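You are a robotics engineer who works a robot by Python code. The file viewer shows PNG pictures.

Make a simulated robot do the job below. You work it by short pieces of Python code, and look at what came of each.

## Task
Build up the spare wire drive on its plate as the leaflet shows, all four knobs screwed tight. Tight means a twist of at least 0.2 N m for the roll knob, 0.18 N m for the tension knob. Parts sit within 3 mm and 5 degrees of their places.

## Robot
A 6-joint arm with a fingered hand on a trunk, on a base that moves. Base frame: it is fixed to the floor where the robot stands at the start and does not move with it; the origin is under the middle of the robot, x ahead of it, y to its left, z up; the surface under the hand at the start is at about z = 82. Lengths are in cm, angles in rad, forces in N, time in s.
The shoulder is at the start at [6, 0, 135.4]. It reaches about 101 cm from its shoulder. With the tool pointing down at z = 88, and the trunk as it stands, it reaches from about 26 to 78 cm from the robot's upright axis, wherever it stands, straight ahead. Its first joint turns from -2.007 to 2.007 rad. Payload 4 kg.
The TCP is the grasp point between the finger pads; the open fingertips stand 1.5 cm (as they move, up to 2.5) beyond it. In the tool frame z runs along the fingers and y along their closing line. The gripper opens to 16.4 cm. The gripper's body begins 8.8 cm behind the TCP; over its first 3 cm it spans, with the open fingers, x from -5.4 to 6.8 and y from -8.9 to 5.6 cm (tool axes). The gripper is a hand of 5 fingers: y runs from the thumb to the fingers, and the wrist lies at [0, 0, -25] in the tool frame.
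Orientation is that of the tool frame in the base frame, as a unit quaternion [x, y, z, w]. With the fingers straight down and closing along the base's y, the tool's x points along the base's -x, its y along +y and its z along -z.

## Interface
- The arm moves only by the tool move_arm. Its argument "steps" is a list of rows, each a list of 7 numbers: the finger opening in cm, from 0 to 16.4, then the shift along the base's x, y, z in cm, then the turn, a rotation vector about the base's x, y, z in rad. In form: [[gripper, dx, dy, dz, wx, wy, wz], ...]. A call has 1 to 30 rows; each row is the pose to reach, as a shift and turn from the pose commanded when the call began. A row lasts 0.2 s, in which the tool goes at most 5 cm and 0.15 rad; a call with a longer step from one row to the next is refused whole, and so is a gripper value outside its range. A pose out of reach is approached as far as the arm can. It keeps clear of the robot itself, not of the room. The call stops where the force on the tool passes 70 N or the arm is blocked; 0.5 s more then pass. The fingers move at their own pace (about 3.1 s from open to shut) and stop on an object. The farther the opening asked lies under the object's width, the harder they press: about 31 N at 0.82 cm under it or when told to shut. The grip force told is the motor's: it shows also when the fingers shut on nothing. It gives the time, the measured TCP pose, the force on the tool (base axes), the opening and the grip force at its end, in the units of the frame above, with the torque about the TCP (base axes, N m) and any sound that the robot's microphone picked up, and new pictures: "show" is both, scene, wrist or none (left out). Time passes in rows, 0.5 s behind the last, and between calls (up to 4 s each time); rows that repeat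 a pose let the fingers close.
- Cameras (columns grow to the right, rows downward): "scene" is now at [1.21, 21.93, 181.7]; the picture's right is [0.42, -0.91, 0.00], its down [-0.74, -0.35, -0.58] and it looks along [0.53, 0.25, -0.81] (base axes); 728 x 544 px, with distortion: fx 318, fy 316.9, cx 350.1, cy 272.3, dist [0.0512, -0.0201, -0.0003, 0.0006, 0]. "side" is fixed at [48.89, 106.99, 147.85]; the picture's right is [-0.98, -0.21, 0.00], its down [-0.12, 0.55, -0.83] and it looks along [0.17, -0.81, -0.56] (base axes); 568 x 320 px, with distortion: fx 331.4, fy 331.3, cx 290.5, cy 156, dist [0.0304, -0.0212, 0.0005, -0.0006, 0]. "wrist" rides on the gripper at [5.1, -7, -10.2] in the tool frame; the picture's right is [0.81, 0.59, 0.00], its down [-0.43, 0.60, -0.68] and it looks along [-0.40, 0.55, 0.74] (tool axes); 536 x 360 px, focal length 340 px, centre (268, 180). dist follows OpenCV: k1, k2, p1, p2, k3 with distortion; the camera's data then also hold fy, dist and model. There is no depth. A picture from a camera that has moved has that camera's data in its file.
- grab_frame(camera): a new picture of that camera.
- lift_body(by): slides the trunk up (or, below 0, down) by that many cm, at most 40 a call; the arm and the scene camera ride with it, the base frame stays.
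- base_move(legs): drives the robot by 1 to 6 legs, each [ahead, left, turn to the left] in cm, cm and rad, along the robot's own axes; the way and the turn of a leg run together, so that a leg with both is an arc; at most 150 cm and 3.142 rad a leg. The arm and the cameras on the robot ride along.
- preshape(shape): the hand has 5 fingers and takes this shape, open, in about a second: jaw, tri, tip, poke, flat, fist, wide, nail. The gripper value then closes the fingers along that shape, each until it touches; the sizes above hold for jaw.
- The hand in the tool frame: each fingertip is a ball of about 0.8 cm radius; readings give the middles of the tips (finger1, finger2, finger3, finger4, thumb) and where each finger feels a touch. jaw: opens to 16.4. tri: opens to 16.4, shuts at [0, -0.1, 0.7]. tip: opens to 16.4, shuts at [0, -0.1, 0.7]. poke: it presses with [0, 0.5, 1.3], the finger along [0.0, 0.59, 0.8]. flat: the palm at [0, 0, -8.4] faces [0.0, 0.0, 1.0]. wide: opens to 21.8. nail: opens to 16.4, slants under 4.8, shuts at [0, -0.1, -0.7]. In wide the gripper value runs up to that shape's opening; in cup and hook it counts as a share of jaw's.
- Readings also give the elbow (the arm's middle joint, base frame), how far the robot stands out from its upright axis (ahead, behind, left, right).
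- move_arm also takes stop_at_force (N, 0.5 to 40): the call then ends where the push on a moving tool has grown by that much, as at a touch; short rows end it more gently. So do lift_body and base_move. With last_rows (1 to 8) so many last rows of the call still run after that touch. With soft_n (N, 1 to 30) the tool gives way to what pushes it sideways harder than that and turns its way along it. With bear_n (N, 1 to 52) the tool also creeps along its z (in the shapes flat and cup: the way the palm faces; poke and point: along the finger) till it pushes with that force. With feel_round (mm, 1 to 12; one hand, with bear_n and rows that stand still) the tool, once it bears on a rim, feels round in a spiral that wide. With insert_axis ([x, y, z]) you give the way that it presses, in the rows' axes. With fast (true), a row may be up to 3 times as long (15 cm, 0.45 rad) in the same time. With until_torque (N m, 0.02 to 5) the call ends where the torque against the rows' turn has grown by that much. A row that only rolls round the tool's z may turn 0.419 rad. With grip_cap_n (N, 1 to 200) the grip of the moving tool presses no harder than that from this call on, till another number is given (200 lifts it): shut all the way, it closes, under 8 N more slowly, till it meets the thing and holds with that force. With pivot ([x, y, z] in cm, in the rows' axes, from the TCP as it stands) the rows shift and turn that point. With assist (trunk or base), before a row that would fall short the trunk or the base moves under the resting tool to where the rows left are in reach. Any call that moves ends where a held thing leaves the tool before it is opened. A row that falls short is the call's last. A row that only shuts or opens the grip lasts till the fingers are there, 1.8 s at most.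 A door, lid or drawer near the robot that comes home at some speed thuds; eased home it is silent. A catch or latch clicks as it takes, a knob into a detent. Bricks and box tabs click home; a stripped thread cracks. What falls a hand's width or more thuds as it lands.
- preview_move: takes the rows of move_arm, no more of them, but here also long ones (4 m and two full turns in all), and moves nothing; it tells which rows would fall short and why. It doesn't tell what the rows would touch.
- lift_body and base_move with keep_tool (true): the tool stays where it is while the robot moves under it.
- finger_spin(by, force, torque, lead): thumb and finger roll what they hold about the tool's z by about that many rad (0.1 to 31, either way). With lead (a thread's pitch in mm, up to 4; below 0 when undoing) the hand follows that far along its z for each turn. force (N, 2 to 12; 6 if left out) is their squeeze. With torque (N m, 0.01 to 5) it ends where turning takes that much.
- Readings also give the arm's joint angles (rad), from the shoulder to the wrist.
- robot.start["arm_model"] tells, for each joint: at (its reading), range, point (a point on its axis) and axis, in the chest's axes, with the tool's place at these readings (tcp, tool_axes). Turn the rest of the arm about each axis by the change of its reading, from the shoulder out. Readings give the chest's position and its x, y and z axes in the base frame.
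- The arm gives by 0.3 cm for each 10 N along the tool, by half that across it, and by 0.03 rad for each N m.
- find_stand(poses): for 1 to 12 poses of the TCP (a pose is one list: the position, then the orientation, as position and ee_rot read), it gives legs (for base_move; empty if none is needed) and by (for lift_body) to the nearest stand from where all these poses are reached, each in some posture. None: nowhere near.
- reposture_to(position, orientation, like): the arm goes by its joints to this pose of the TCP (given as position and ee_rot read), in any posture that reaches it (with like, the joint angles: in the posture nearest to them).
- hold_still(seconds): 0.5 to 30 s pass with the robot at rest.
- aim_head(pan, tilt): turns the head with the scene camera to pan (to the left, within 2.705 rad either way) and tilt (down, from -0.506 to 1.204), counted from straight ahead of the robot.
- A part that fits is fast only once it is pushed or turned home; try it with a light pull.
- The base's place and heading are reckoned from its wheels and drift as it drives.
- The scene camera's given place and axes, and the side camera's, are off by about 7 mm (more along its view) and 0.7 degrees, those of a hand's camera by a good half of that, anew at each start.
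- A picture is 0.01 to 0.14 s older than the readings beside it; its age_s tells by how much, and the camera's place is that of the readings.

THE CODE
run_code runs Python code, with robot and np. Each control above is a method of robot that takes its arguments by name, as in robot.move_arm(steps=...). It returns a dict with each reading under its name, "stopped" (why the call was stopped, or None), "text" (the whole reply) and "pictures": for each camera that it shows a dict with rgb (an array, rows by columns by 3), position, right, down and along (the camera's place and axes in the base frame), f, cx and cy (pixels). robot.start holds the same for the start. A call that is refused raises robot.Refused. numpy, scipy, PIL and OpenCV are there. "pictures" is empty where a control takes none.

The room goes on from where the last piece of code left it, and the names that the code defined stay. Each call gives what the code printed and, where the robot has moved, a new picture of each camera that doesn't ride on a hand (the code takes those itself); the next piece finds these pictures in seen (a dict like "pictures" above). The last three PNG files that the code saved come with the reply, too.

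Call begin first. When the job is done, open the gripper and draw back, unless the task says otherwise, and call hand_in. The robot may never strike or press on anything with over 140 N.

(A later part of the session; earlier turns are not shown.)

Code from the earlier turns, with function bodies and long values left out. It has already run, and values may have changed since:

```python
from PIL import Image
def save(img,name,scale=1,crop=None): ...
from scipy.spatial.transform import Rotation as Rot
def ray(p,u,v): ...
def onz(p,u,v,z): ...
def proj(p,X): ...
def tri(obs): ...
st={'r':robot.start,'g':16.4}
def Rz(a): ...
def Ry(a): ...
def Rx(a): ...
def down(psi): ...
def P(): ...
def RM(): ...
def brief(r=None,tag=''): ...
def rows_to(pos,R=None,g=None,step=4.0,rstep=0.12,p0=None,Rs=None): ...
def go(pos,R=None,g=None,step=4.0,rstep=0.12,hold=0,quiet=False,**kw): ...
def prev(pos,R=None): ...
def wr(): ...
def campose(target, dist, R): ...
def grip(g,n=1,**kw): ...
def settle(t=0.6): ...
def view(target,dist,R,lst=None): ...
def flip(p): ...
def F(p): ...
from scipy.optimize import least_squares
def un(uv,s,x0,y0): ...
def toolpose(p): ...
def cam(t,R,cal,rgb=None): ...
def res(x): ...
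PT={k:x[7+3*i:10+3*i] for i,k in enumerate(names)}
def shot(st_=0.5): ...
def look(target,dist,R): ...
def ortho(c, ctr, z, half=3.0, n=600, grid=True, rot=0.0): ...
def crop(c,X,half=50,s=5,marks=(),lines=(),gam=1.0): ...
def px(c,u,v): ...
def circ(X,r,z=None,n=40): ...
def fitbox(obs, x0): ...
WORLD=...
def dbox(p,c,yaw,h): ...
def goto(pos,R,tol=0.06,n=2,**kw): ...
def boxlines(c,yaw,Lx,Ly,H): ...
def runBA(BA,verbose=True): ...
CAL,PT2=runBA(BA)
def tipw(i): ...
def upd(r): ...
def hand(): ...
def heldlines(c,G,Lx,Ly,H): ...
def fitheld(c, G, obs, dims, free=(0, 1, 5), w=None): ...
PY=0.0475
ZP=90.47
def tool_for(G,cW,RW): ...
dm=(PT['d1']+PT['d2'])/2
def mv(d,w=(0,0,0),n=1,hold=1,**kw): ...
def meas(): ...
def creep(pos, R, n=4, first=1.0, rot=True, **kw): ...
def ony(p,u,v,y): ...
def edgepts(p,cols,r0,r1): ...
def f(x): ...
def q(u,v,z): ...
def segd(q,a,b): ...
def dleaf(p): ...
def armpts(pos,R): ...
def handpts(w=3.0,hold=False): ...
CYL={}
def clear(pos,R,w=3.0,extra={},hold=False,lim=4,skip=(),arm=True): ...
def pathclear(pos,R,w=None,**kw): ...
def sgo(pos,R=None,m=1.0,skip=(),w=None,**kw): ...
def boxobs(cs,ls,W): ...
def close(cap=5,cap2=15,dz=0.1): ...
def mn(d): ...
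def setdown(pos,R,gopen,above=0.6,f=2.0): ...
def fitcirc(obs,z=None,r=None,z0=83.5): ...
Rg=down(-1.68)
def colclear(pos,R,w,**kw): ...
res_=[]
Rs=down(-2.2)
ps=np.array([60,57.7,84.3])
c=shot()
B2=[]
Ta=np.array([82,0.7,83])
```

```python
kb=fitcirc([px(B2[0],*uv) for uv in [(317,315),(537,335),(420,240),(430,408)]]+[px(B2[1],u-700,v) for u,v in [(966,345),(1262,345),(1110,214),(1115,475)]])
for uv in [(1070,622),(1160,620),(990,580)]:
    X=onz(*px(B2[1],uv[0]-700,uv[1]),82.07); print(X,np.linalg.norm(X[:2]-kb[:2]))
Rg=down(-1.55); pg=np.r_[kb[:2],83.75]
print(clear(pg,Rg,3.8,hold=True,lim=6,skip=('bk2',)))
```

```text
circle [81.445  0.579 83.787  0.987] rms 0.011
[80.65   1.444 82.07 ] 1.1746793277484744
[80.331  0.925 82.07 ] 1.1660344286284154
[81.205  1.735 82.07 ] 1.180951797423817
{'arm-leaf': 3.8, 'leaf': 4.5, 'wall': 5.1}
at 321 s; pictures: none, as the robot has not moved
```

```python
pg=np.r_[kb[:2],83.85]
grip(3.8,1)
creep(pg,Rg,n=4,stop_at_force=3); hand(); cs=[shot()]
close(); cs.append(shot())
mv((0,0,1.5),n=5,hold=1); hand(); cs.append(shot())
save(np.hstack([crop(c,c['tcp']-[0,0,1],80,3.3,gam=0.7) for c in cs]),'a.png')
del CYL['bk2']
if st['r']['width']>1.5:
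    sgo([81.8,3,90],Rg,w=2.4,step=1.5); sgo([81,38,91],Rg,w=2.4,m=2); hand()
res_=[]
for X,Y in [(66,37),(67,39),(68,42),(58,36),(54,35),(41,50),(40,55),(44,38),(70,40)]:
    for psi in np.arange(-3.6,0.2,0.2):
        a=colclear([X,Y,83.85],down(psi),3.8); res_.append((mn(a),X,Y,round(psi,2),a))
res_.sort(key=lambda t:-t[0])
for t in res_[:14]: print(t)
```

```text
creep end err [ 0.023  0.092 -0.028] rot mrad [-1.512 -5.103  9.997] F [-0.6, 0.3, 0.3]
   tips [[10.92, -3.58, -0.74], [1.67, 2.15, 0.6], [-1.55, 2.07, 0.69], [-11.21, -3.71, -0.96], [0.0, -2.68, 0.5]] touch None w 3.79 gf 0.1 meanF None
 t 329.0 pos [81.42, 0.56, 83.92] ypr [-1.54  -0.     0.003] F [-0.1, -0.2, 0.8] T [0.0, 0.0, 0.01] w 2.15 gf 4.3 stop None
   tips [[9.85, -3.15, -0.02], [1.07, 1.49, 0.64], [-1.09, 1.51, 0.67], [-9.85, -3.15, 0.13], [-0.04, -1.95, 0.73]] touch [None, [0.72, 1.0, 0.72], [-0.71, 1.13, 0.7], None, [-0.01, -1.28, 0.67]] w 2.15 gf 4.3 meanF [0.09, 0.03, 0.13]
 t 330.1 pos [81.39, 0.7, 83.99] ypr [-1.54  -0.     0.003] F [0.5, 0.3, -0.2] T [0.02, 0.01, -0.02] w 2.15 gf 10.1 stop None
   tips [[9.05, -2.91, 0.57], [1.11, 1.39, 0.56], [-1.09, 1.51, 0.67], [-9.01, -2.9, 0.5], [0.01, -1.83, 0.59]] touch [None, [0.63, 0.97, 0.61], [-0.69, 1.04, 0.72], None, [-0.2, -1.26, 0.62]] w 2.15 gf 10.1 meanF [0.42, 0.18, 0.06]
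   tips [[8.93, -2.92, 0.56], [0.98, 1.49, 0.61], [-1.09, 1.51, 0.67], [-8.93, -2.83, 0.57], [0.01, -1.83, 0.59]] touch [None, [0.59, 1.07, 0.66], [-0.65, 1.1, 0.67], None, [-0.06, -1.36, 0.6]] w 2.13 gf 10.4 meanF None
   tips [[8.93, -2.92, 0.56], [1.13, 1.58, 0.53], [-0.97, 1.64, 0.67], [-8.93, -2.83, 0.57], [0.01, -1.83, 0.59]] touch [None, [0.68, 1.16, 0.61], [-0.73, 1.25, 0.73], None, [-0.12, -1.29, 0.64]] w 2.04 gf 10.9 meanF None
(4.0, 41, 50, np.float64(-1.2), {'roll2': 4.0})
(3.5, 41, 50, np.float64(-1.0), {'red2': 3.5})
(3.2, 68, 42, np.float64(-1.4), {'arm1c': 3.2, 'roll1': 3.3, 'arm1': 3.3, 'arm2': 3.4, 'arm1b': 3.9})
(3.2, 41, 50, np.float64(-3.4), {'red2': 3.2, 'arm1': 3.4})
(3.1, 41, 50, np.float64(-3.6), {'arm1': 3.1, 'blue': 3.2, 'red2': 3.7})
(3.1, 40, 55, np.float64(-1.2), {'roll2': 3.1, 'red2': 3.5})
(3.0, 40, 55, np.float64(-2.4), {'roll2': 3.0})
(3.0, 40, 55, np.float64(0.0), {'roll2': 3.0})
(2.9, 66, 37, np.float64(-0.4), {'leaf': 2.9, 'arm1c': 3.8})
(2.9, 68, 42, np.float64(-1.6), {'roll1': 2.9, 'arm1c': 3.0, 'arm1b': 3.5})
(2.9, 41, 50, np.float64(-3.2), {'red2': 2.9, 'roll2': 3.2})
(2.7, 66, 37, np.float64(-2.4), {'roll1': 2.7, 'arm1c': 3.3, 'leaf': 3.7})
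(2.7, 41, 50, np.float64(-0.8), {'blue': 2.7, 'red2': 3.0})
(2.7, 40, 55, np.float64(-1.0), {'roll2': 2.7})
at 338 s; pictures: scene, side, a.png
```

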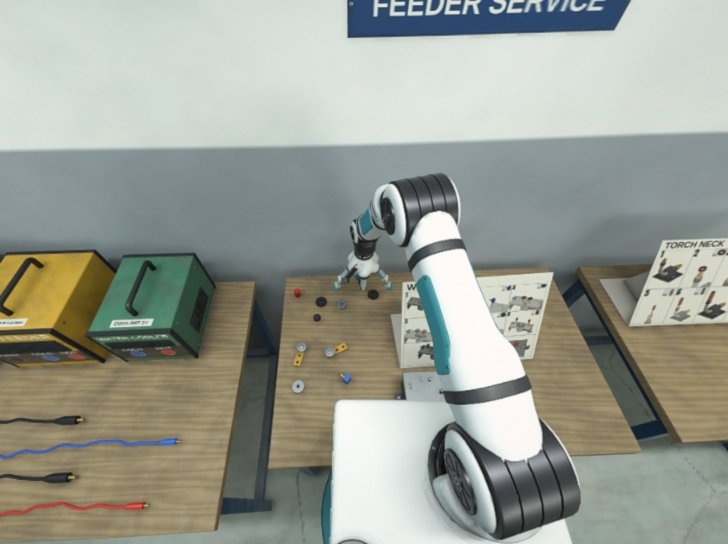

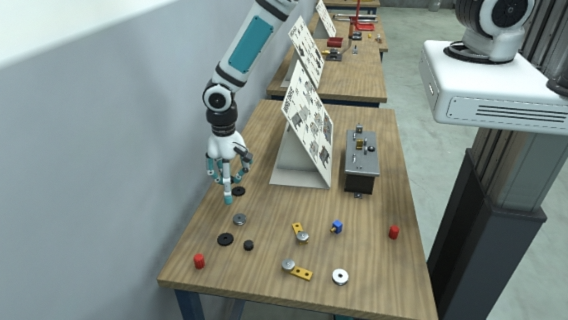

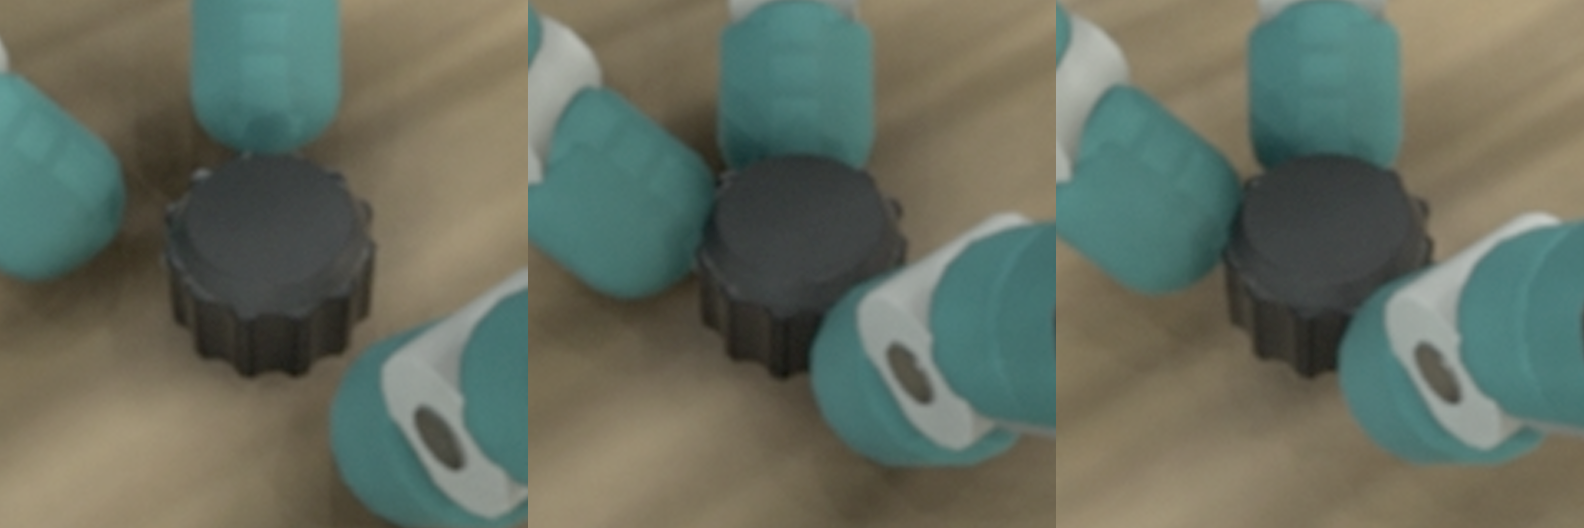

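```python
Rs=down(-1.45); ps=np.array([68,42,83.9])
sgo([78,43,91],Rs,w=2.4); sgo(ps+[0,0,6],Rs,w=2.4)
setdown(ps,Rs,3.6)
CYL['bk2']=((68,42,83.8),1.2)
sgo(P()+[0,0,5],Rs); grip(5,1)
print(prev([80.8,61.3,85],down(-1.2)))
for psi in (-2,-1.6,-1.2): print(psi,colclear([80.8,61.3,85.2],down(psi),3.8,skip=('red1',),lim=7))
B2=[]
sgo([76,58.5,92],down(-0.7)); B2.append(shot())
sgo([79.5,61.5,89],down(-1.4)); B2.append(shot())
Ta=np.array([80.8,61.3,84])
save(np.hstack([c['rgb'] for c in B2]),'b.png',1.5)
save(np.hstack([crop(c,Ta,60,6,gam=0.8) for c in B2]),'a.png')
```

```text
>> stopped in row 10: the force on the tool changed by as much as was asked; the commanded pose now lies on the row's line, as far along as the tool got
 t 345.2 pos [67.95, 42.16, 83.86] ypr [-1.449  0.004 -0.001] F [-0.5, -0.4, 0.9] T [-0.02, -0.03, -0.02] w 2.06 gf 10.4 stop stopped in row 10: the force on the tool changed by as much as was asked; the commanded pose now lies on the row's line, as far along as the tool got
   tips [[8.93, -2.92, 0.56], [1.13, 1.58, 0.53], [-1.13, 1.52, 0.69], [-8.93, -2.83, 0.57], [0.01, -1.82, 0.79]] touch [None, [0.75, 1.08, 0.65], [-0.69, 1.06, 0.73], None, [-0.14, -1.32, 0.66]] w 2.06 gf 10.4 meanF None
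 t 347.1 pos [67.94, 42.15, 83.85] ypr [-1.448  0.007 -0.001] F [-0.1, -0.5, 1.1] T [0.01, -0.02, 0.01] w 3.44 gf 0.0 stop None
   tips [[11.12, -3.64, -0.91], [1.46, 2.03, 0.68], [-1.48, 2.18, 0.65], [-11.2, -3.54, -0.97], [-0.03, -2.63, 0.66]] touch None w 3.44 gf 0.0 meanF [0.08, 0.13, 0.25]
every row is in reach
fingertips at the last pose, as now bent (base frame): [[73.2, 70.5, 86.1], [82.5, 64.0, 84.2], [83.9, 60.5, 84.2], [81.4, 49.4, 86.0], [77.6, 60.1, 84.2]]
-2 {'gear1': 1.5, 'bk1': 1.9, 'wall': 2.1, 'roll1': 6.3}
-1.6 {'gear1': 1.0, 'wall': 2.9, 'roll1': 3.6, 'bk1': 4.9}
-1.2 {'gear1': 1.4, 'wall': 2.3, 'roll1': 4.9}
at 355 s; pictures: scene, side, b.png, a.png
```

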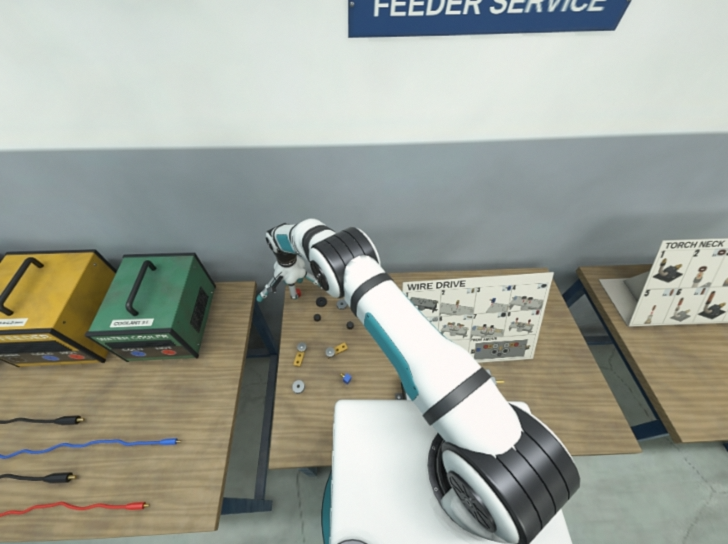

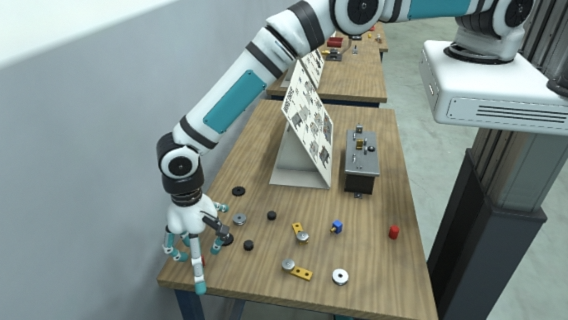

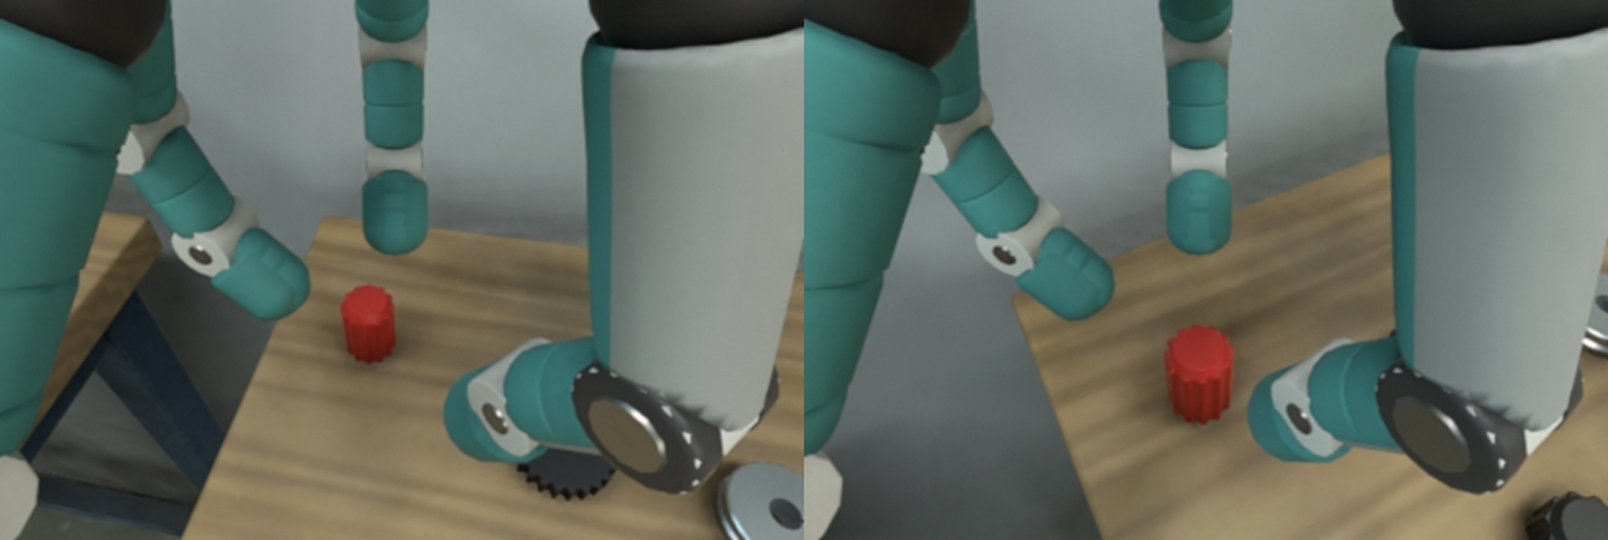

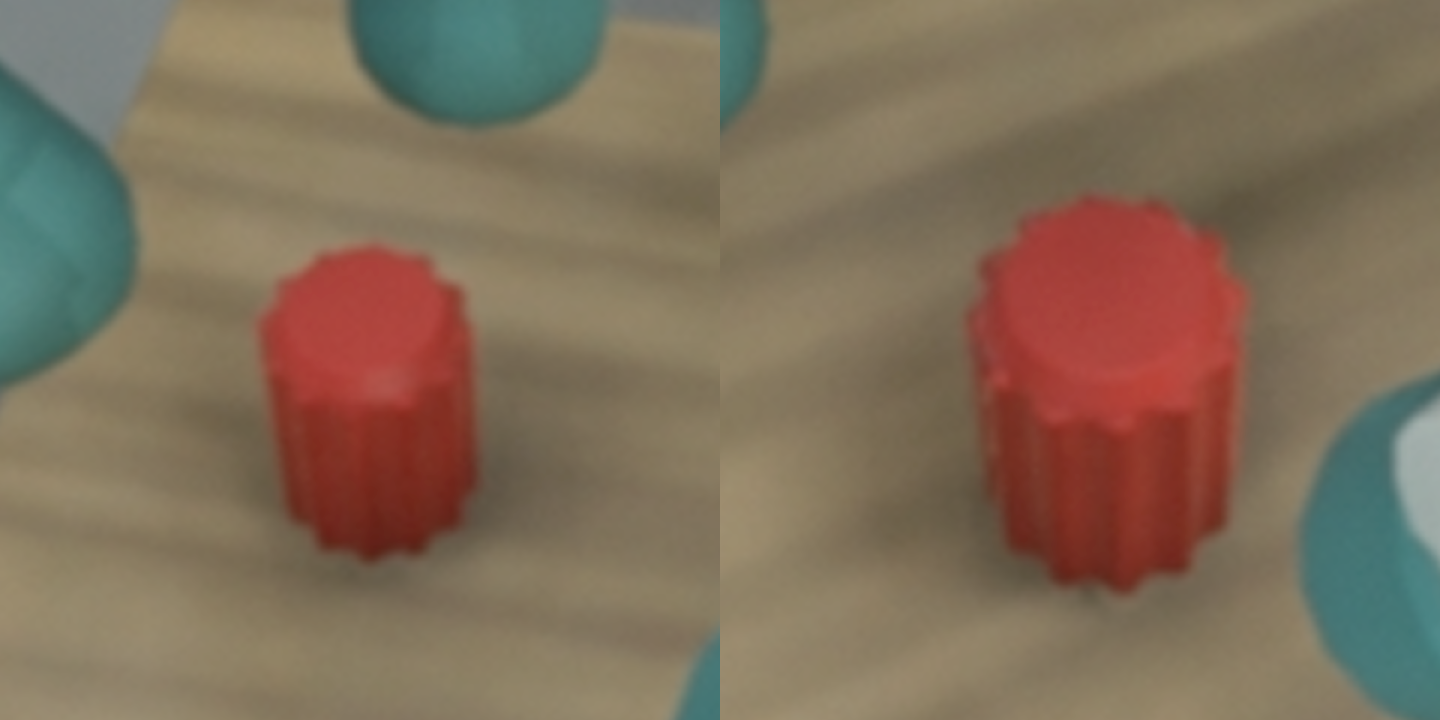

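```python
kr=fitcirc([px(B2[0],*uv) for uv in [(280,308),(448,308),(365,245),(365,370)]]+[px(B2[1],u-720,v) for u,v in [(1000,285),(1212,285),(1105,198),(1105,371)]],z0=85)
for uv in [(1125,594),(1180,573),(1068,586)]:
    X=onz(*px(B2[1],uv[0]-720,uv[1]),82.07); print(X,np.linalg.norm(X[:2]-kr[:2]))
Rg=down(-1.3); pg=np.r_[kr[:2],85.1]
print(colclear(pg,Rg,3.6,skip=('red1',),lim=7))
grip(3.6,1)
go(pg+[0,0,3.0],Rg,step=0.6,quiet=True)
creep(pg,Rg,n=4,stop_at_force=3); hand(); cs=[shot()]
save(np.hstack([crop(c,c['tcp']-[0,0,1],80,4,gam=0.7,lines=[circ(kr[:3],kr[3])],marks=[np.r_[c['tcp'][:2],kr[2]]]) for c in cs]),'a.png')
```

```text
circle [80.642 61.108 85.26   0.86 ] rms 0.025
[79.573 61.522 82.07 ] 1.1459839870398785
[79.531 60.993 82.07 ] 1.116842684781759
[79.871 61.944 82.07 ] 1.1374352090070763
{'gear1': 0.9, 'wall': 2.7, 'roll1': 4.0}
creep end err [ 0.04  -0.026  0.004] rot mrad [-2.966 -1.045  3.916] F [0.0, -0.4, -0.2]
   tips [[10.95, -3.61, -0.82], [1.46, 2.12, 0.68], [-1.54, 2.12, 0.65], [-11.28, -3.55, -1.13], [0.0, -2.56, 0.74]] touch None w 3.56 gf 0.0 meanF None
at 361 s; pictures: scene, side, a.png
```

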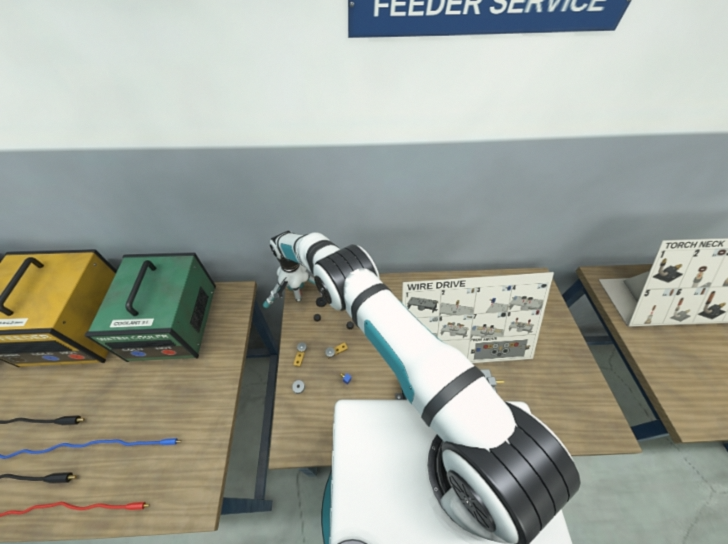

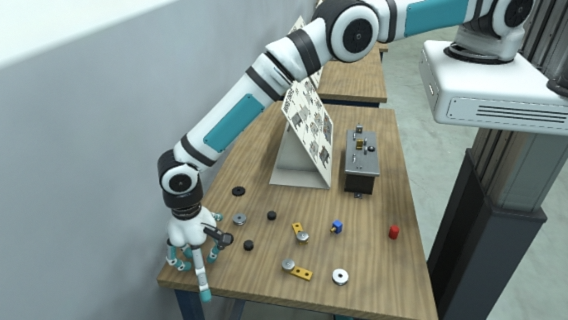

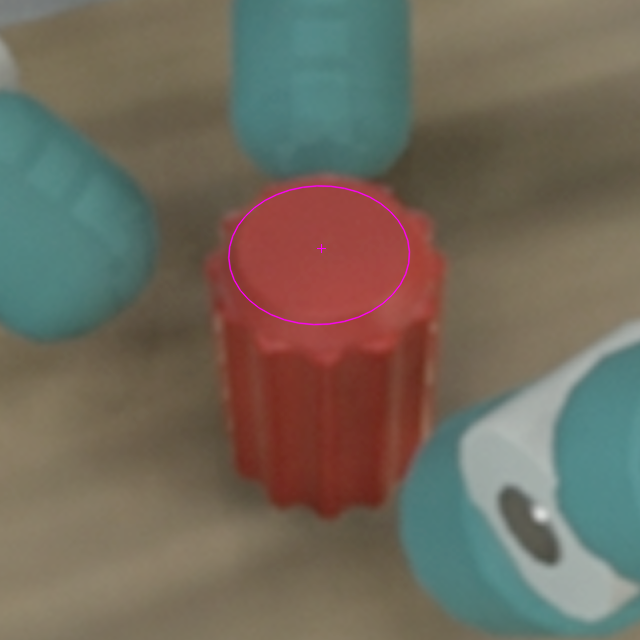

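```python
close(); mv((0,0,1.5),n=5,hold=1); hand()
assert st['r']['width']>1.5
del CYL['red1']
Rs=down(-1.2); ps=np.array([41.5,51,85.15])
print(colclear(ps,Rs,3.6,lim=6)); print(prev(ps,Rs))
sgo([78,59,92],Rg,w=2.3,step=1.5); sgo(ps+[0,0,7],Rs,w=2.3); hand()
setdown(ps,Rs,3.6)
CYL['red1']=((41.5,51,85.3),1.2)
sgo(P()+[3,0,7],Rs); c=shot(); save(c,'a.png',2)
```

```text
t 364.0 pos [80.71, 61.04, 85.0] ypr [-1.297 -0.002  0.001] F [-1.5, 0.0, -0.3] T [-0.01, -0.03, 0.01] w 1.83 gf 4.8 stop None
   tips [[10.31, -3.39, -0.27], [1.12, 1.34, 0.7], [-1.13, 1.38, 0.7], [-9.57, -3.04, 0.26], [0.0, -1.64, 0.69]] touch [None, [0.77, 0.88, 0.77], [-0.63, 0.88, 0.7], None, [0.02, -1.06, 0.7]] w 1.83 gf 4.8 meanF [0.13, 0.13, 0.38]
 t 365.2 pos [80.67, 61.12, 85.2] ypr [-1.297 -0.002  0.001] F [0.0, 0.0, -0.4] T [-0.01, 0.0, -0.01] w 1.87 gf 15.1 stop None
   tips [[9.4, -2.95, 0.27], [1.03, 1.42, 0.55], [-1.01, 1.43, 0.52], [-9.0, -2.85, 0.37], [0.06, -1.67, 0.55]] touch [None, [0.8, 0.91, 0.67], [-0.76, 0.92, 0.62], None, [0.02, -0.9, 0.61]] w 1.87 gf 15.1 meanF [-0.26, -0.01, -0.12]
   tips [[9.12, -2.97, 0.36], [1.03, 1.42, 0.55], [-1.01, 1.43, 0.52], [-8.85, -2.88, 0.53], [0.06, -1.67, 0.55]] touch [None, [0.8, 0.88, 0.62], [-0.69, 0.89, 0.56], None, [0.03, -1.14, 0.61]] w 1.84 gf 14.9 meanF None
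{'roll2': 3.9, 'red2': 4.8, 'blue': 5.6}
every row is in reach
fingertips at the last pose, as now bent (base frame): [[35.5, 58.4, 84.8], [42.5, 52.4, 84.6], [43.2, 50.5, 84.6], [42.0, 41.6, 84.6], [40.0, 50.4, 84.6]]
   tips [[8.99, -2.84, 0.59], [1.03, 1.42, 0.55], [-1.01, 1.43, 0.52], [-8.85, -2.88, 0.53], [0.06, -1.67, 0.55]] touch [None, [0.75, 0.91, 0.6], [-0.72, 0.97, 0.55], None, [-0.01, -1.12, 0.51]] w 1.85 gf 14.7 meanF None
   >> stopped in row 12: the force on the tool changed by as much as was asked; the commanded pose now lies on the row's line, as far along as the tool got
 t 377.7 pos [41.36, 51.03, 85.03] ypr [-1.191 -0.001  0.003] F [0.1, 0.4, 0.5] T [0.01, -0.03, -0.01] w 1.79 gf 14.8 stop stopped in row 12: the force on the tool changed by as much as was asked; the commanded pose now lies on the row's line, as far along as the tool got
   tips [[8.99, -2.84, 0.59], [1.08, 1.43, 0.56], [-1.01, 1.43, 0.52], [-8.85, -2.88, 0.53], [0.06, -1.67, 0.55]] touch [None, [0.8, 0.89, 0.55], [-0.71, 0.89, 0.56], None, [-0.04, -1.13, 0.59]] w 1.79 gf 14.8 meanF None
 t 379.3 pos [41.41, 51.03, 85.05] ypr [-1.191 -0.001  0.003] F [0.6, -0.1, 0.9] T [0.0, 0.01, -0.01] w 3.56 gf 0.0 stop None
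   tips [[11.21, -3.58, -1.02], [1.5, 2.1, 0.58], [-1.55, 2.11, 0.67], [-11.14, -3.58, -0.99], [0.03, -2.61, 0.69]] touch None w 3.56 gf 0.0 meanF [0.19, -0.01, 0.12]
at 383 s; pictures: scene, side, a.png
```

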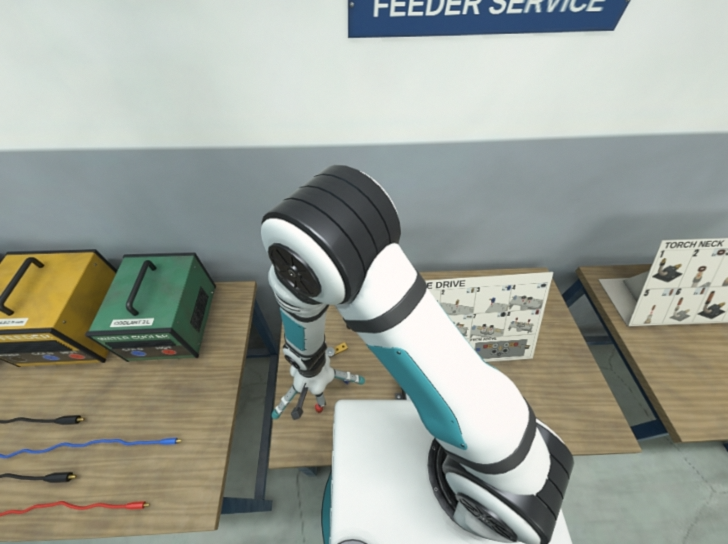

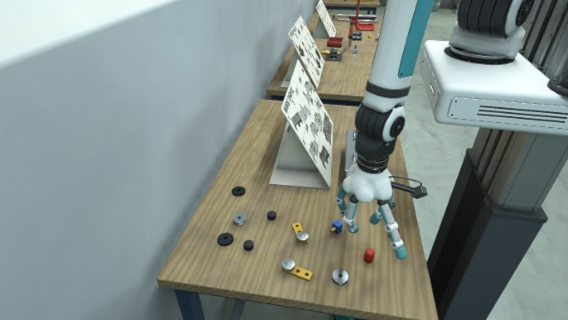

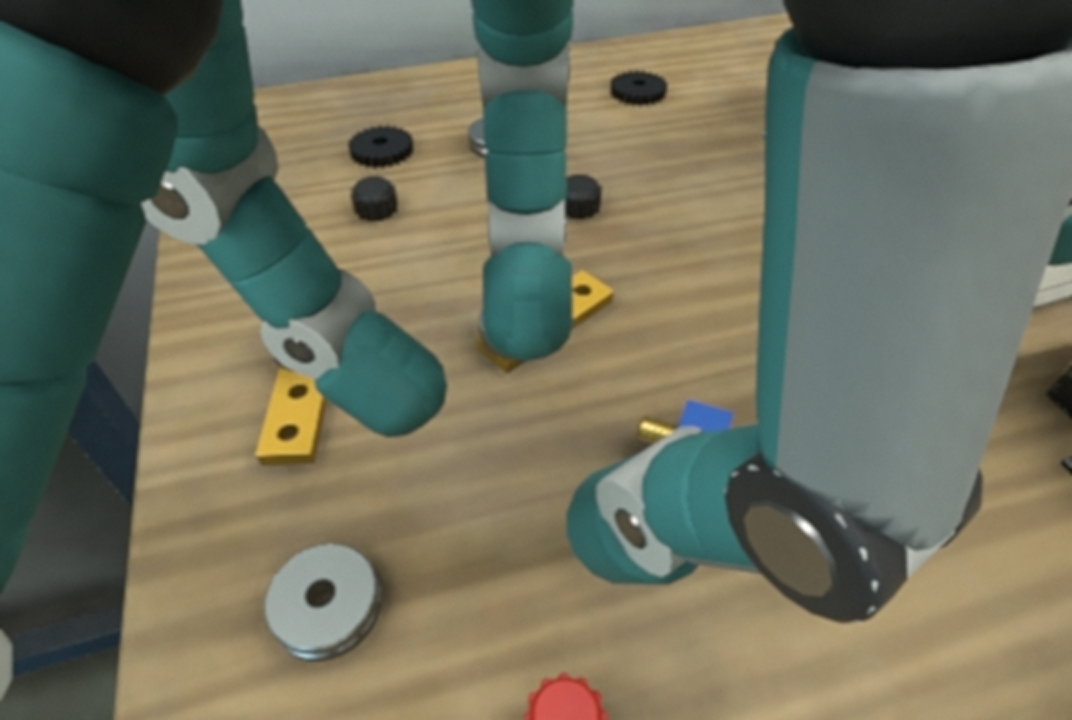

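```python
sgo([55,42,110],down(-1.2)); grip(16.4,2)
r=upd(robot.base_move(legs=[[-10,5,0]])); print(r['robot x, y, heading']); brief()
r=upd(robot.lift_body(by=-7)); brief(); print(r['chest position'])
V2=[]
T=np.array([45.5,14.6,90.5])
sgo([44,30,102],down(-2.0))
for psi,tg in [(-2.51,T),(-1.73,T+[0,3,0]),(-0.94,T),(-0.15,T+[0,2,0]),(0.63,T+[0,1,0])]:
    R=down(psi); pos=campose(tg,25.5,R); sgo(pos,R,m=1.5); V2.append(shot())
for i,c in enumerate(V2):
    im=crop(c,T,140,4,marks=list(PT.values())); Image.fromarray(im).save(f'w{i}.png')
save(np.hstack([crop(c,T,110,2.4,marks=list(PT.values())) for c in V2[0:5:2]]),'a.png')
```

```text
[7.13, 27.74, -0.004]
 t 389.4 pos [45.07, 46.93, 109.88] ypr [-1.201 -0.001 -0.002] F [0.3, 0.1, -0.3] T [-0.01, -0.01, -0.01] w 16.37 gf 0.1 stop None
 t 390.8 pos [45.14, 46.92, 102.8] ypr [-1.204 -0.003  0.002] F [0.1, -0.1, -0.7] T [0.0, 0.02, -0.01] w 16.37 gf 0.0 stop None
[7.31, 28.09, 128.38]
   >> out of reach, approached as far as the arm can: row 5 (row 5: joint 3 at its end (1 is at the shoulder); short by 1.0 cm and 0.105 rad)
 t 395.8 pos [42.18, 23.45, 99.11] ypr [-2.053 -0.01   0.001] F [0.6, 0.5, -0.1] T [-0.02, -0.01, 0.0] w 16.37 gf 0.0 stop None
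Traceback (most recent call last):
  File "code53", line 9, in <module>
    R=down(psi); pos=campose(tg,25.5,R); sgo(pos,R,m=1.5); V2.append(shot())
                                         ~~~^^^^^^^^^^^^^
  File "code34", line 60, in sgo
    if np.linalg.norm(P()-pos)>0.8 or r['stopped']: brief(); raise RuntimeError('did not arrive')
                                                             ^^^^^^^^^^^^^^^^^^^^^^^^^^^^^^^^^^^^
RuntimeError: did not arrive
at 396 s; pictures: scene, side
```

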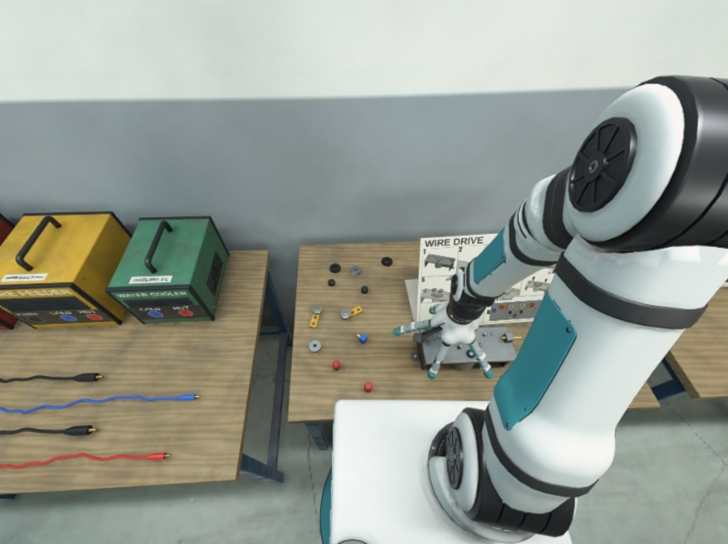

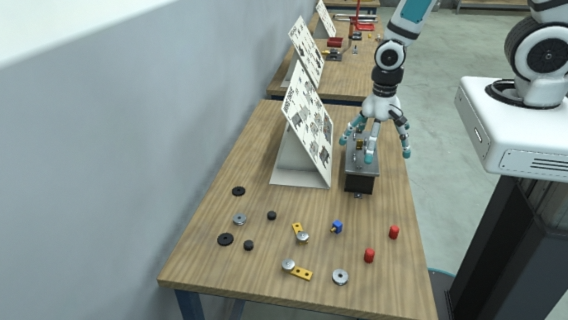

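```python
_clear0=clear
def clear(pos,R,w=3.0,**kw):
    out=_clear0(pos,R,w,**kw)
    if kw.get('arm',True):
        D=armpts(pos,R)[1]
        if D<30.2: out['NEAR']=round(D-30.2,1)
    return out
V2.append(shot())
sgo([45,21,101],down(-2.0),skip=('NEAR',))
for R,tg in [(Ry(0.45)@down(-0.94),T+[1.5,1,0]),(down(-0.15),T+[1,0,0]),(down(0.63),T+[0,1,0])]:
    pos=campose(tg,25.5,R); sgo(pos,R,m=1.5); V2.append(shot())
for i,c in enumerate(V2):
    im=crop(c,T,150,4,marks=list(PT.values())); Image.fromarray(im[150:1050]).save(f'w{i}.png')
print(len(V2))
```

```text
5
at 406 s; pictures: scene, side, w2.png, w3.png, w4.png
```

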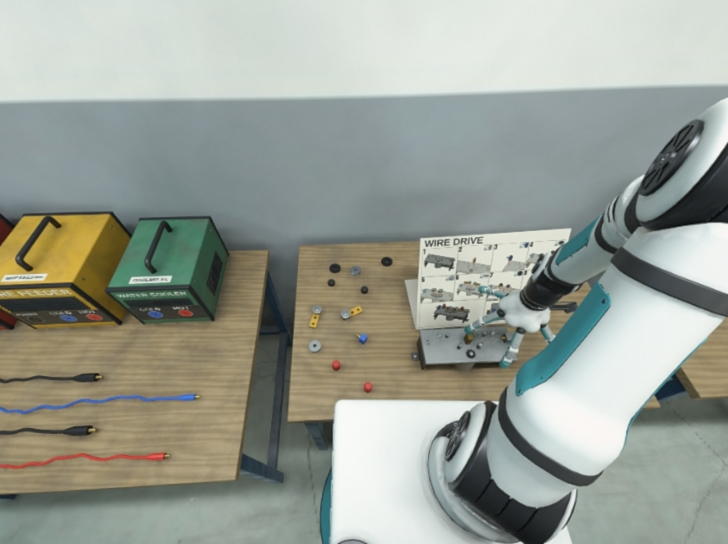

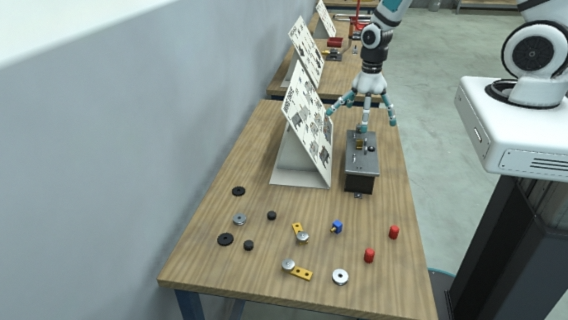

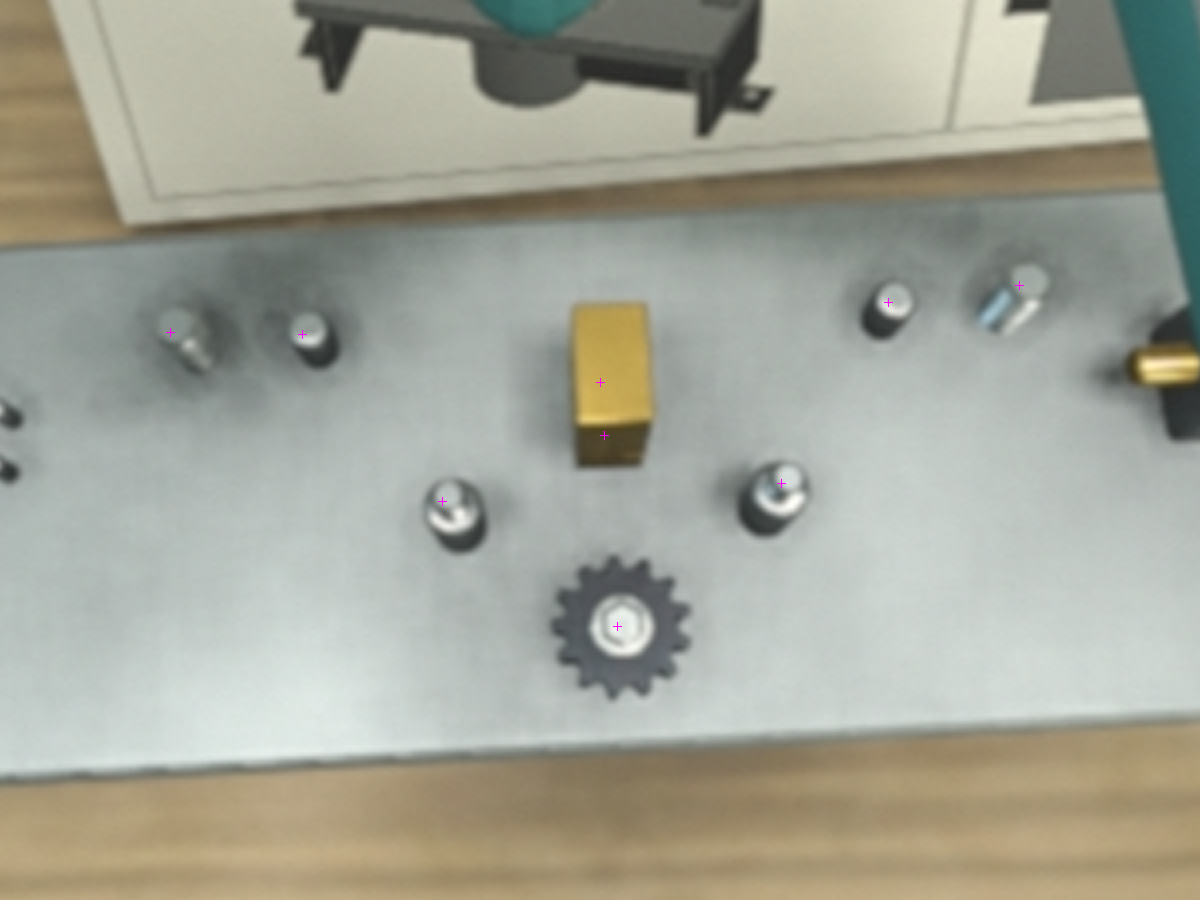

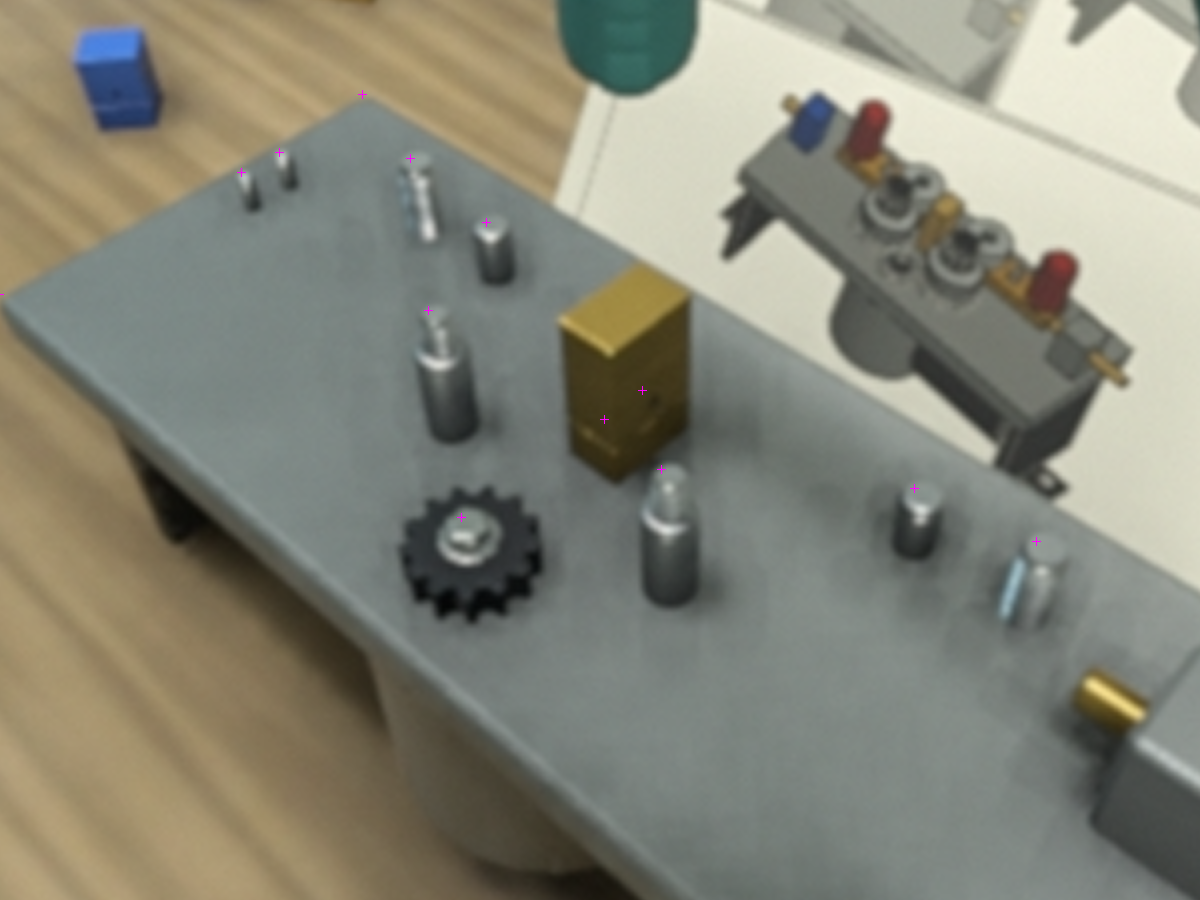

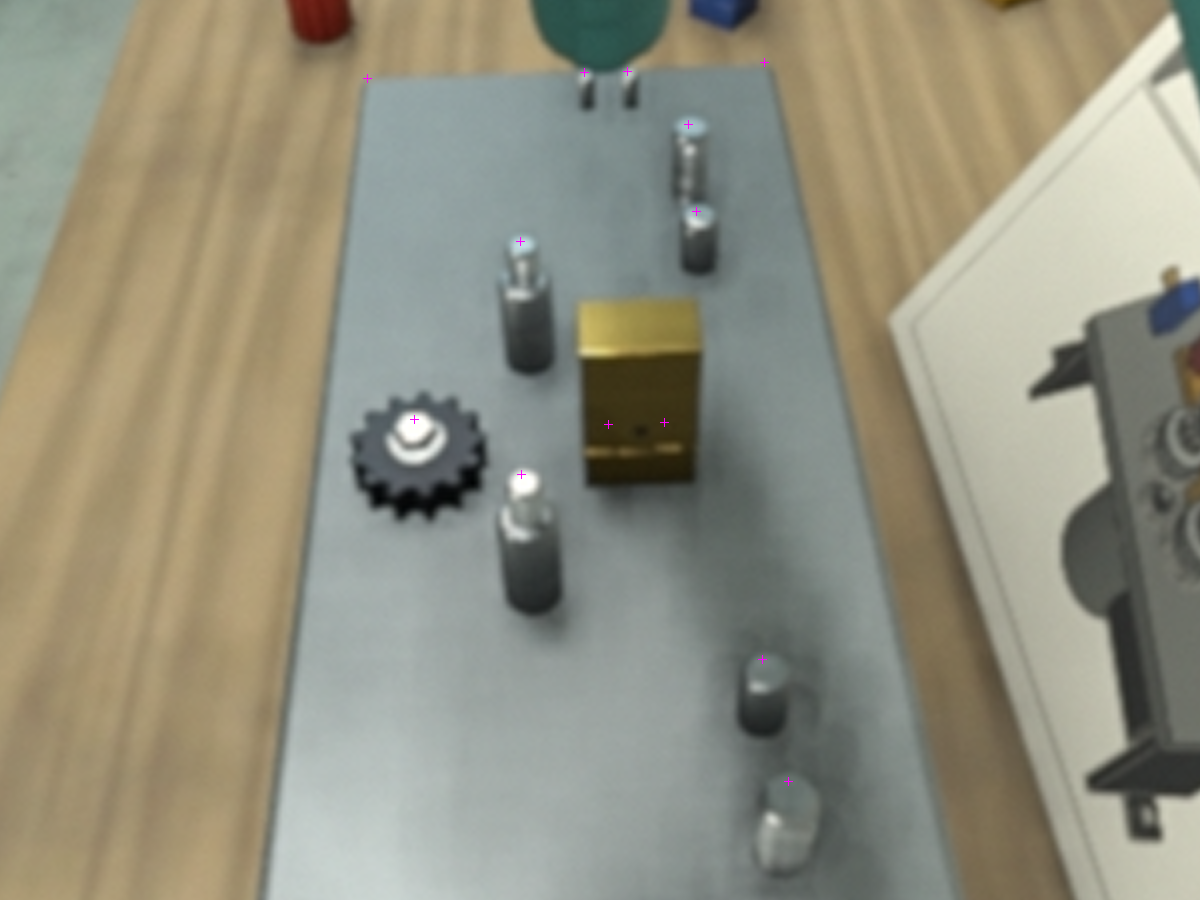

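View /workdir/runs/start0/w0.png

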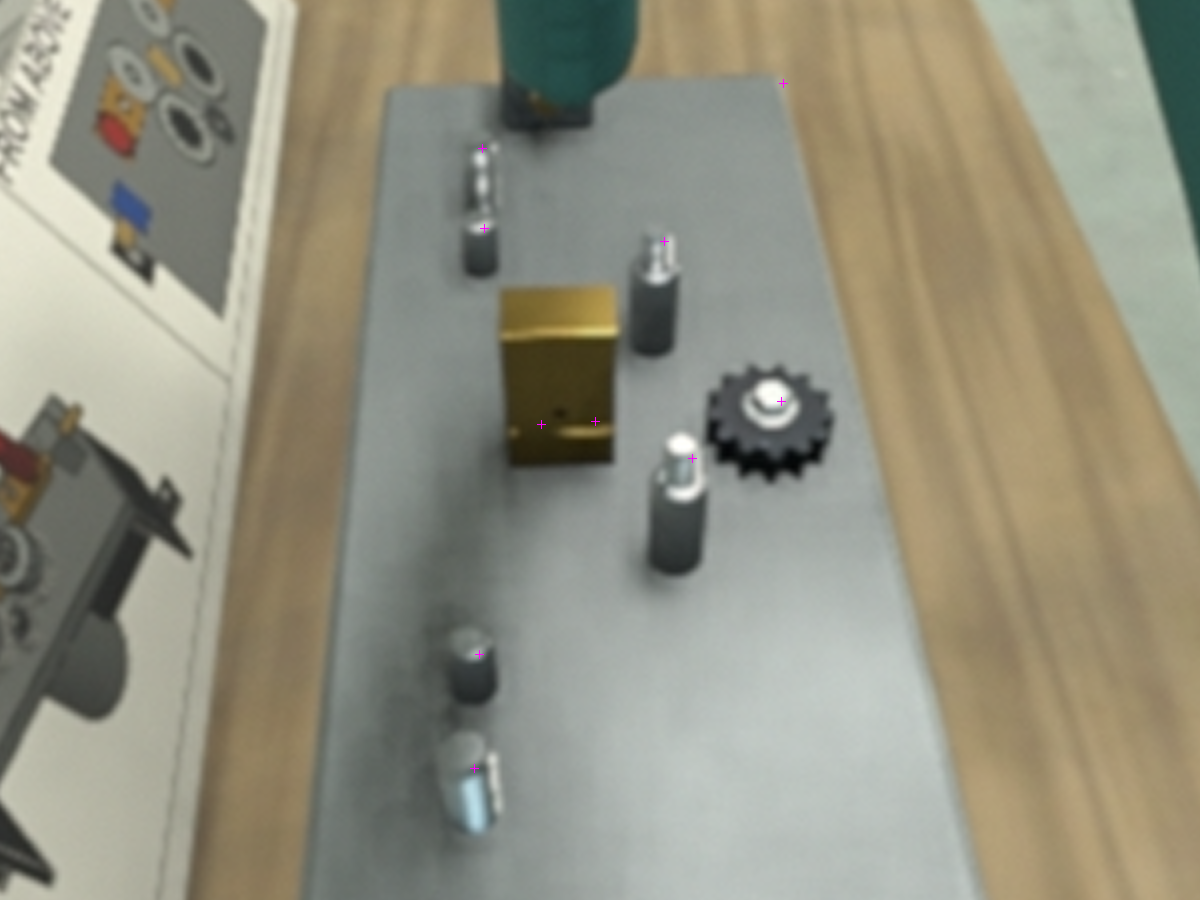

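View /workdir/runs/start0/w1.png

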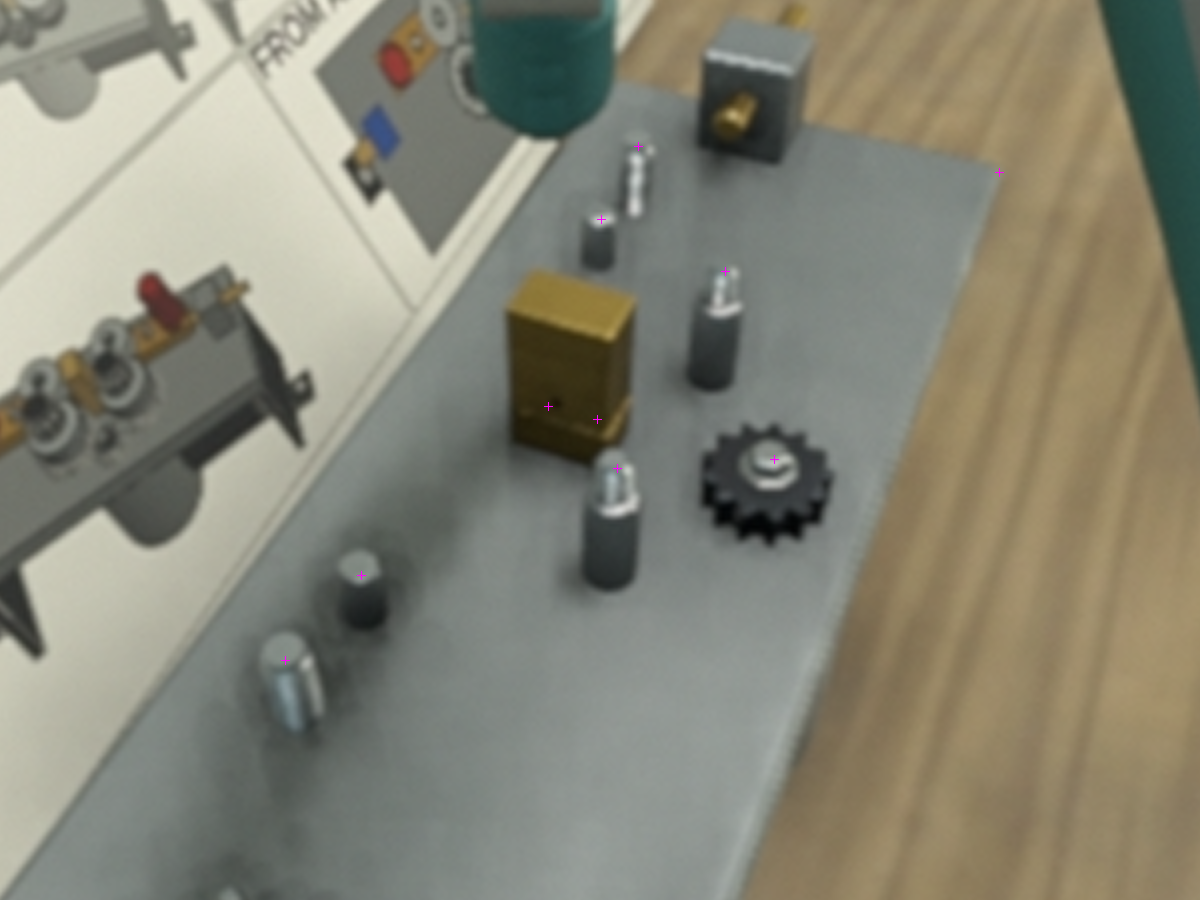

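```python
ck=[dict(pvR=(480,225),shR=(658,235),pin=(771,392),shL=(681,445),pvL=(469,642),stL=(463,752),stR=(481,143)),
dict(stR=(638,141),pvR=(600,215),shR=(724,266),pin=(771,452),shL=(613,460),pvL=(359,565),stL=(285,649)),
dict(stL=(177,325),pvL=(309,328),shL=(448,494),shR=(787,476),pvR=(895,297),stR=(1029,279),pin=(622,624)),
dict(i1=(284,155),i2=(246,175),stL=(416,162),pvL=(491,226),shL=(434,315),pin=(467,524),shR=(671,476),pvR=(922,493),stR=(1046,549)),
dict(stL=(690,127),pvL=(699,213),shL=(523,244),pin=(414,424),shR=(524,481),pvR=(767,668),stR=(793,791),i1=(630,74),i2=(586,76))]
O2=[{k:px(c,u,v+150)[1:] for k,(u,v) in o.items()} for c,o in zip(V2,ck)]
def move_pt(X,x): return Rz(x[3])@(X-dm)+dm+x[:3]
def f(x):
    r=[]; dv=x[4:].reshape(-1,6)
    for i,(c,o) in enumerate(zip(V2,O2)):
        cc=cam(c['tcp']+dv[i,:3],Rot.from_rotvec(dv[i,3:]).as_matrix()@c['R'],CAL)
        for k,uv in o.items(): r+=list((proj(cc,move_pt(PT[k],x))-uv)/0.4)
    return np.r_[r,(dv[:,:3]/0.05).ravel(),(dv[:,3:]/0.002).ravel()]
so=least_squares(f,np.zeros(34)); x=so.x; print(x[:4],so.cost); print(x[4:].reshape(-1,6)*[1,1,1,1e3,1e3,1e3])
PT0=dict(PT); PT={k:move_pt(v,x) for k,v in PT.items()}; dm=(PT['d1']+PT['d2'])/2; PY+=x[3]; ZP+=x[2]
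WORLD['guide']=(np.r_[dm[:2],ZP+1.65],PY,np.array([1,.6,1.65]))
def uvw(X): return (np.array(X)-np.r_[dm[:2],ZP])@Rz(PY)
def W(u,v,w=0): return Rz(PY)@np.array([u,v,w],float)+np.r_[dm[:2],ZP]
for k,v in PT.items(): print(k,v,uvw(v))
B2=[]
Tb=np.array([50,43,83.5])
sgo([46,20,102],down(0.3)); sgo([47,36,100],down(0.3))
sgo([47.5,36,92.5],down(0.3)); B2.append(shot())
sgo([46,42,91],down(-0.6)); B2.append(shot())
save(np.hstack([crop(c,Tb,50,7,gam=0.8) for c in B2]),'a.png')
```

```text
[ 0.083 -0.181  0.023 -0.003] 22.591227838411186
[[-0.06   0.068  0.022 -1.892 -0.225  1.138]
 [-0.024 -0.022  0.019 -0.706  0.142  0.303]
 [-0.001 -0.061 -0.031 -0.058  0.059 -0.143]
 [ 0.07   0.015  0.019 -0.107 -0.64  -1.662]
 [ 0.016 -0.    -0.03  -0.073 -0.381 -1.969]]
FL [49.598 26.976 90.444] [ 3.941 12.389 -0.049]
NL [39.951 26.523 90.463] [-5.717 12.364 -0.03 ]
NR [40.964  1.919 90.4  ] [ -5.798 -12.261  -0.093]
d1 [46.708 14.447 91.322] [0.497 0.    0.829]
d2 [45.715 14.403 91.346] [-0.497 -0.     0.853]
i1 [46.229 25.249 91.378] [ 0.499 10.813  0.885]
i2 [45.232 25.217 91.391] [-0.499 10.825  0.898]
pin [42.349 14.272 91.687] [-3.865  0.019  1.194]
pvL [47.522 19.716 91.774] [1.545 5.228 1.281]
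pvR [47.974  9.301 91.762] [ 1.533 -5.197  1.269]
shL [44.178 17.069 93.299] [-1.914  2.732  2.806]
shR [44.404 11.661 93.294] [-1.929 -2.68   2.801]
stL [47.439 21.935 92.267] [1.559 7.448 1.774]
stR [48.102  7.109 92.211] [ 1.564 -7.393  1.719]
Traceback (most recent call last):
  File "code55", line 24, in <module>
    sgo([47.5,36,92.5],down(0.3)); B2.append(shot())
    ~~~^^^^^^^^^^^^^^^^^^^^^^^^^^
  File "code34", line 57, in sgo
    if pc and min(pc.values())<m: raise RuntimeError(f'clearance {pc} to {pos}')
                                  ^^^^^^^^^^^^^^^^^^^^^^^^^^^^^^^^^^^^^^^^^^^^^^
RuntimeError: clearance {'plate': 0.9} to [47.5, 36, 92.5]
at 410 s; pictures: scene, side
```

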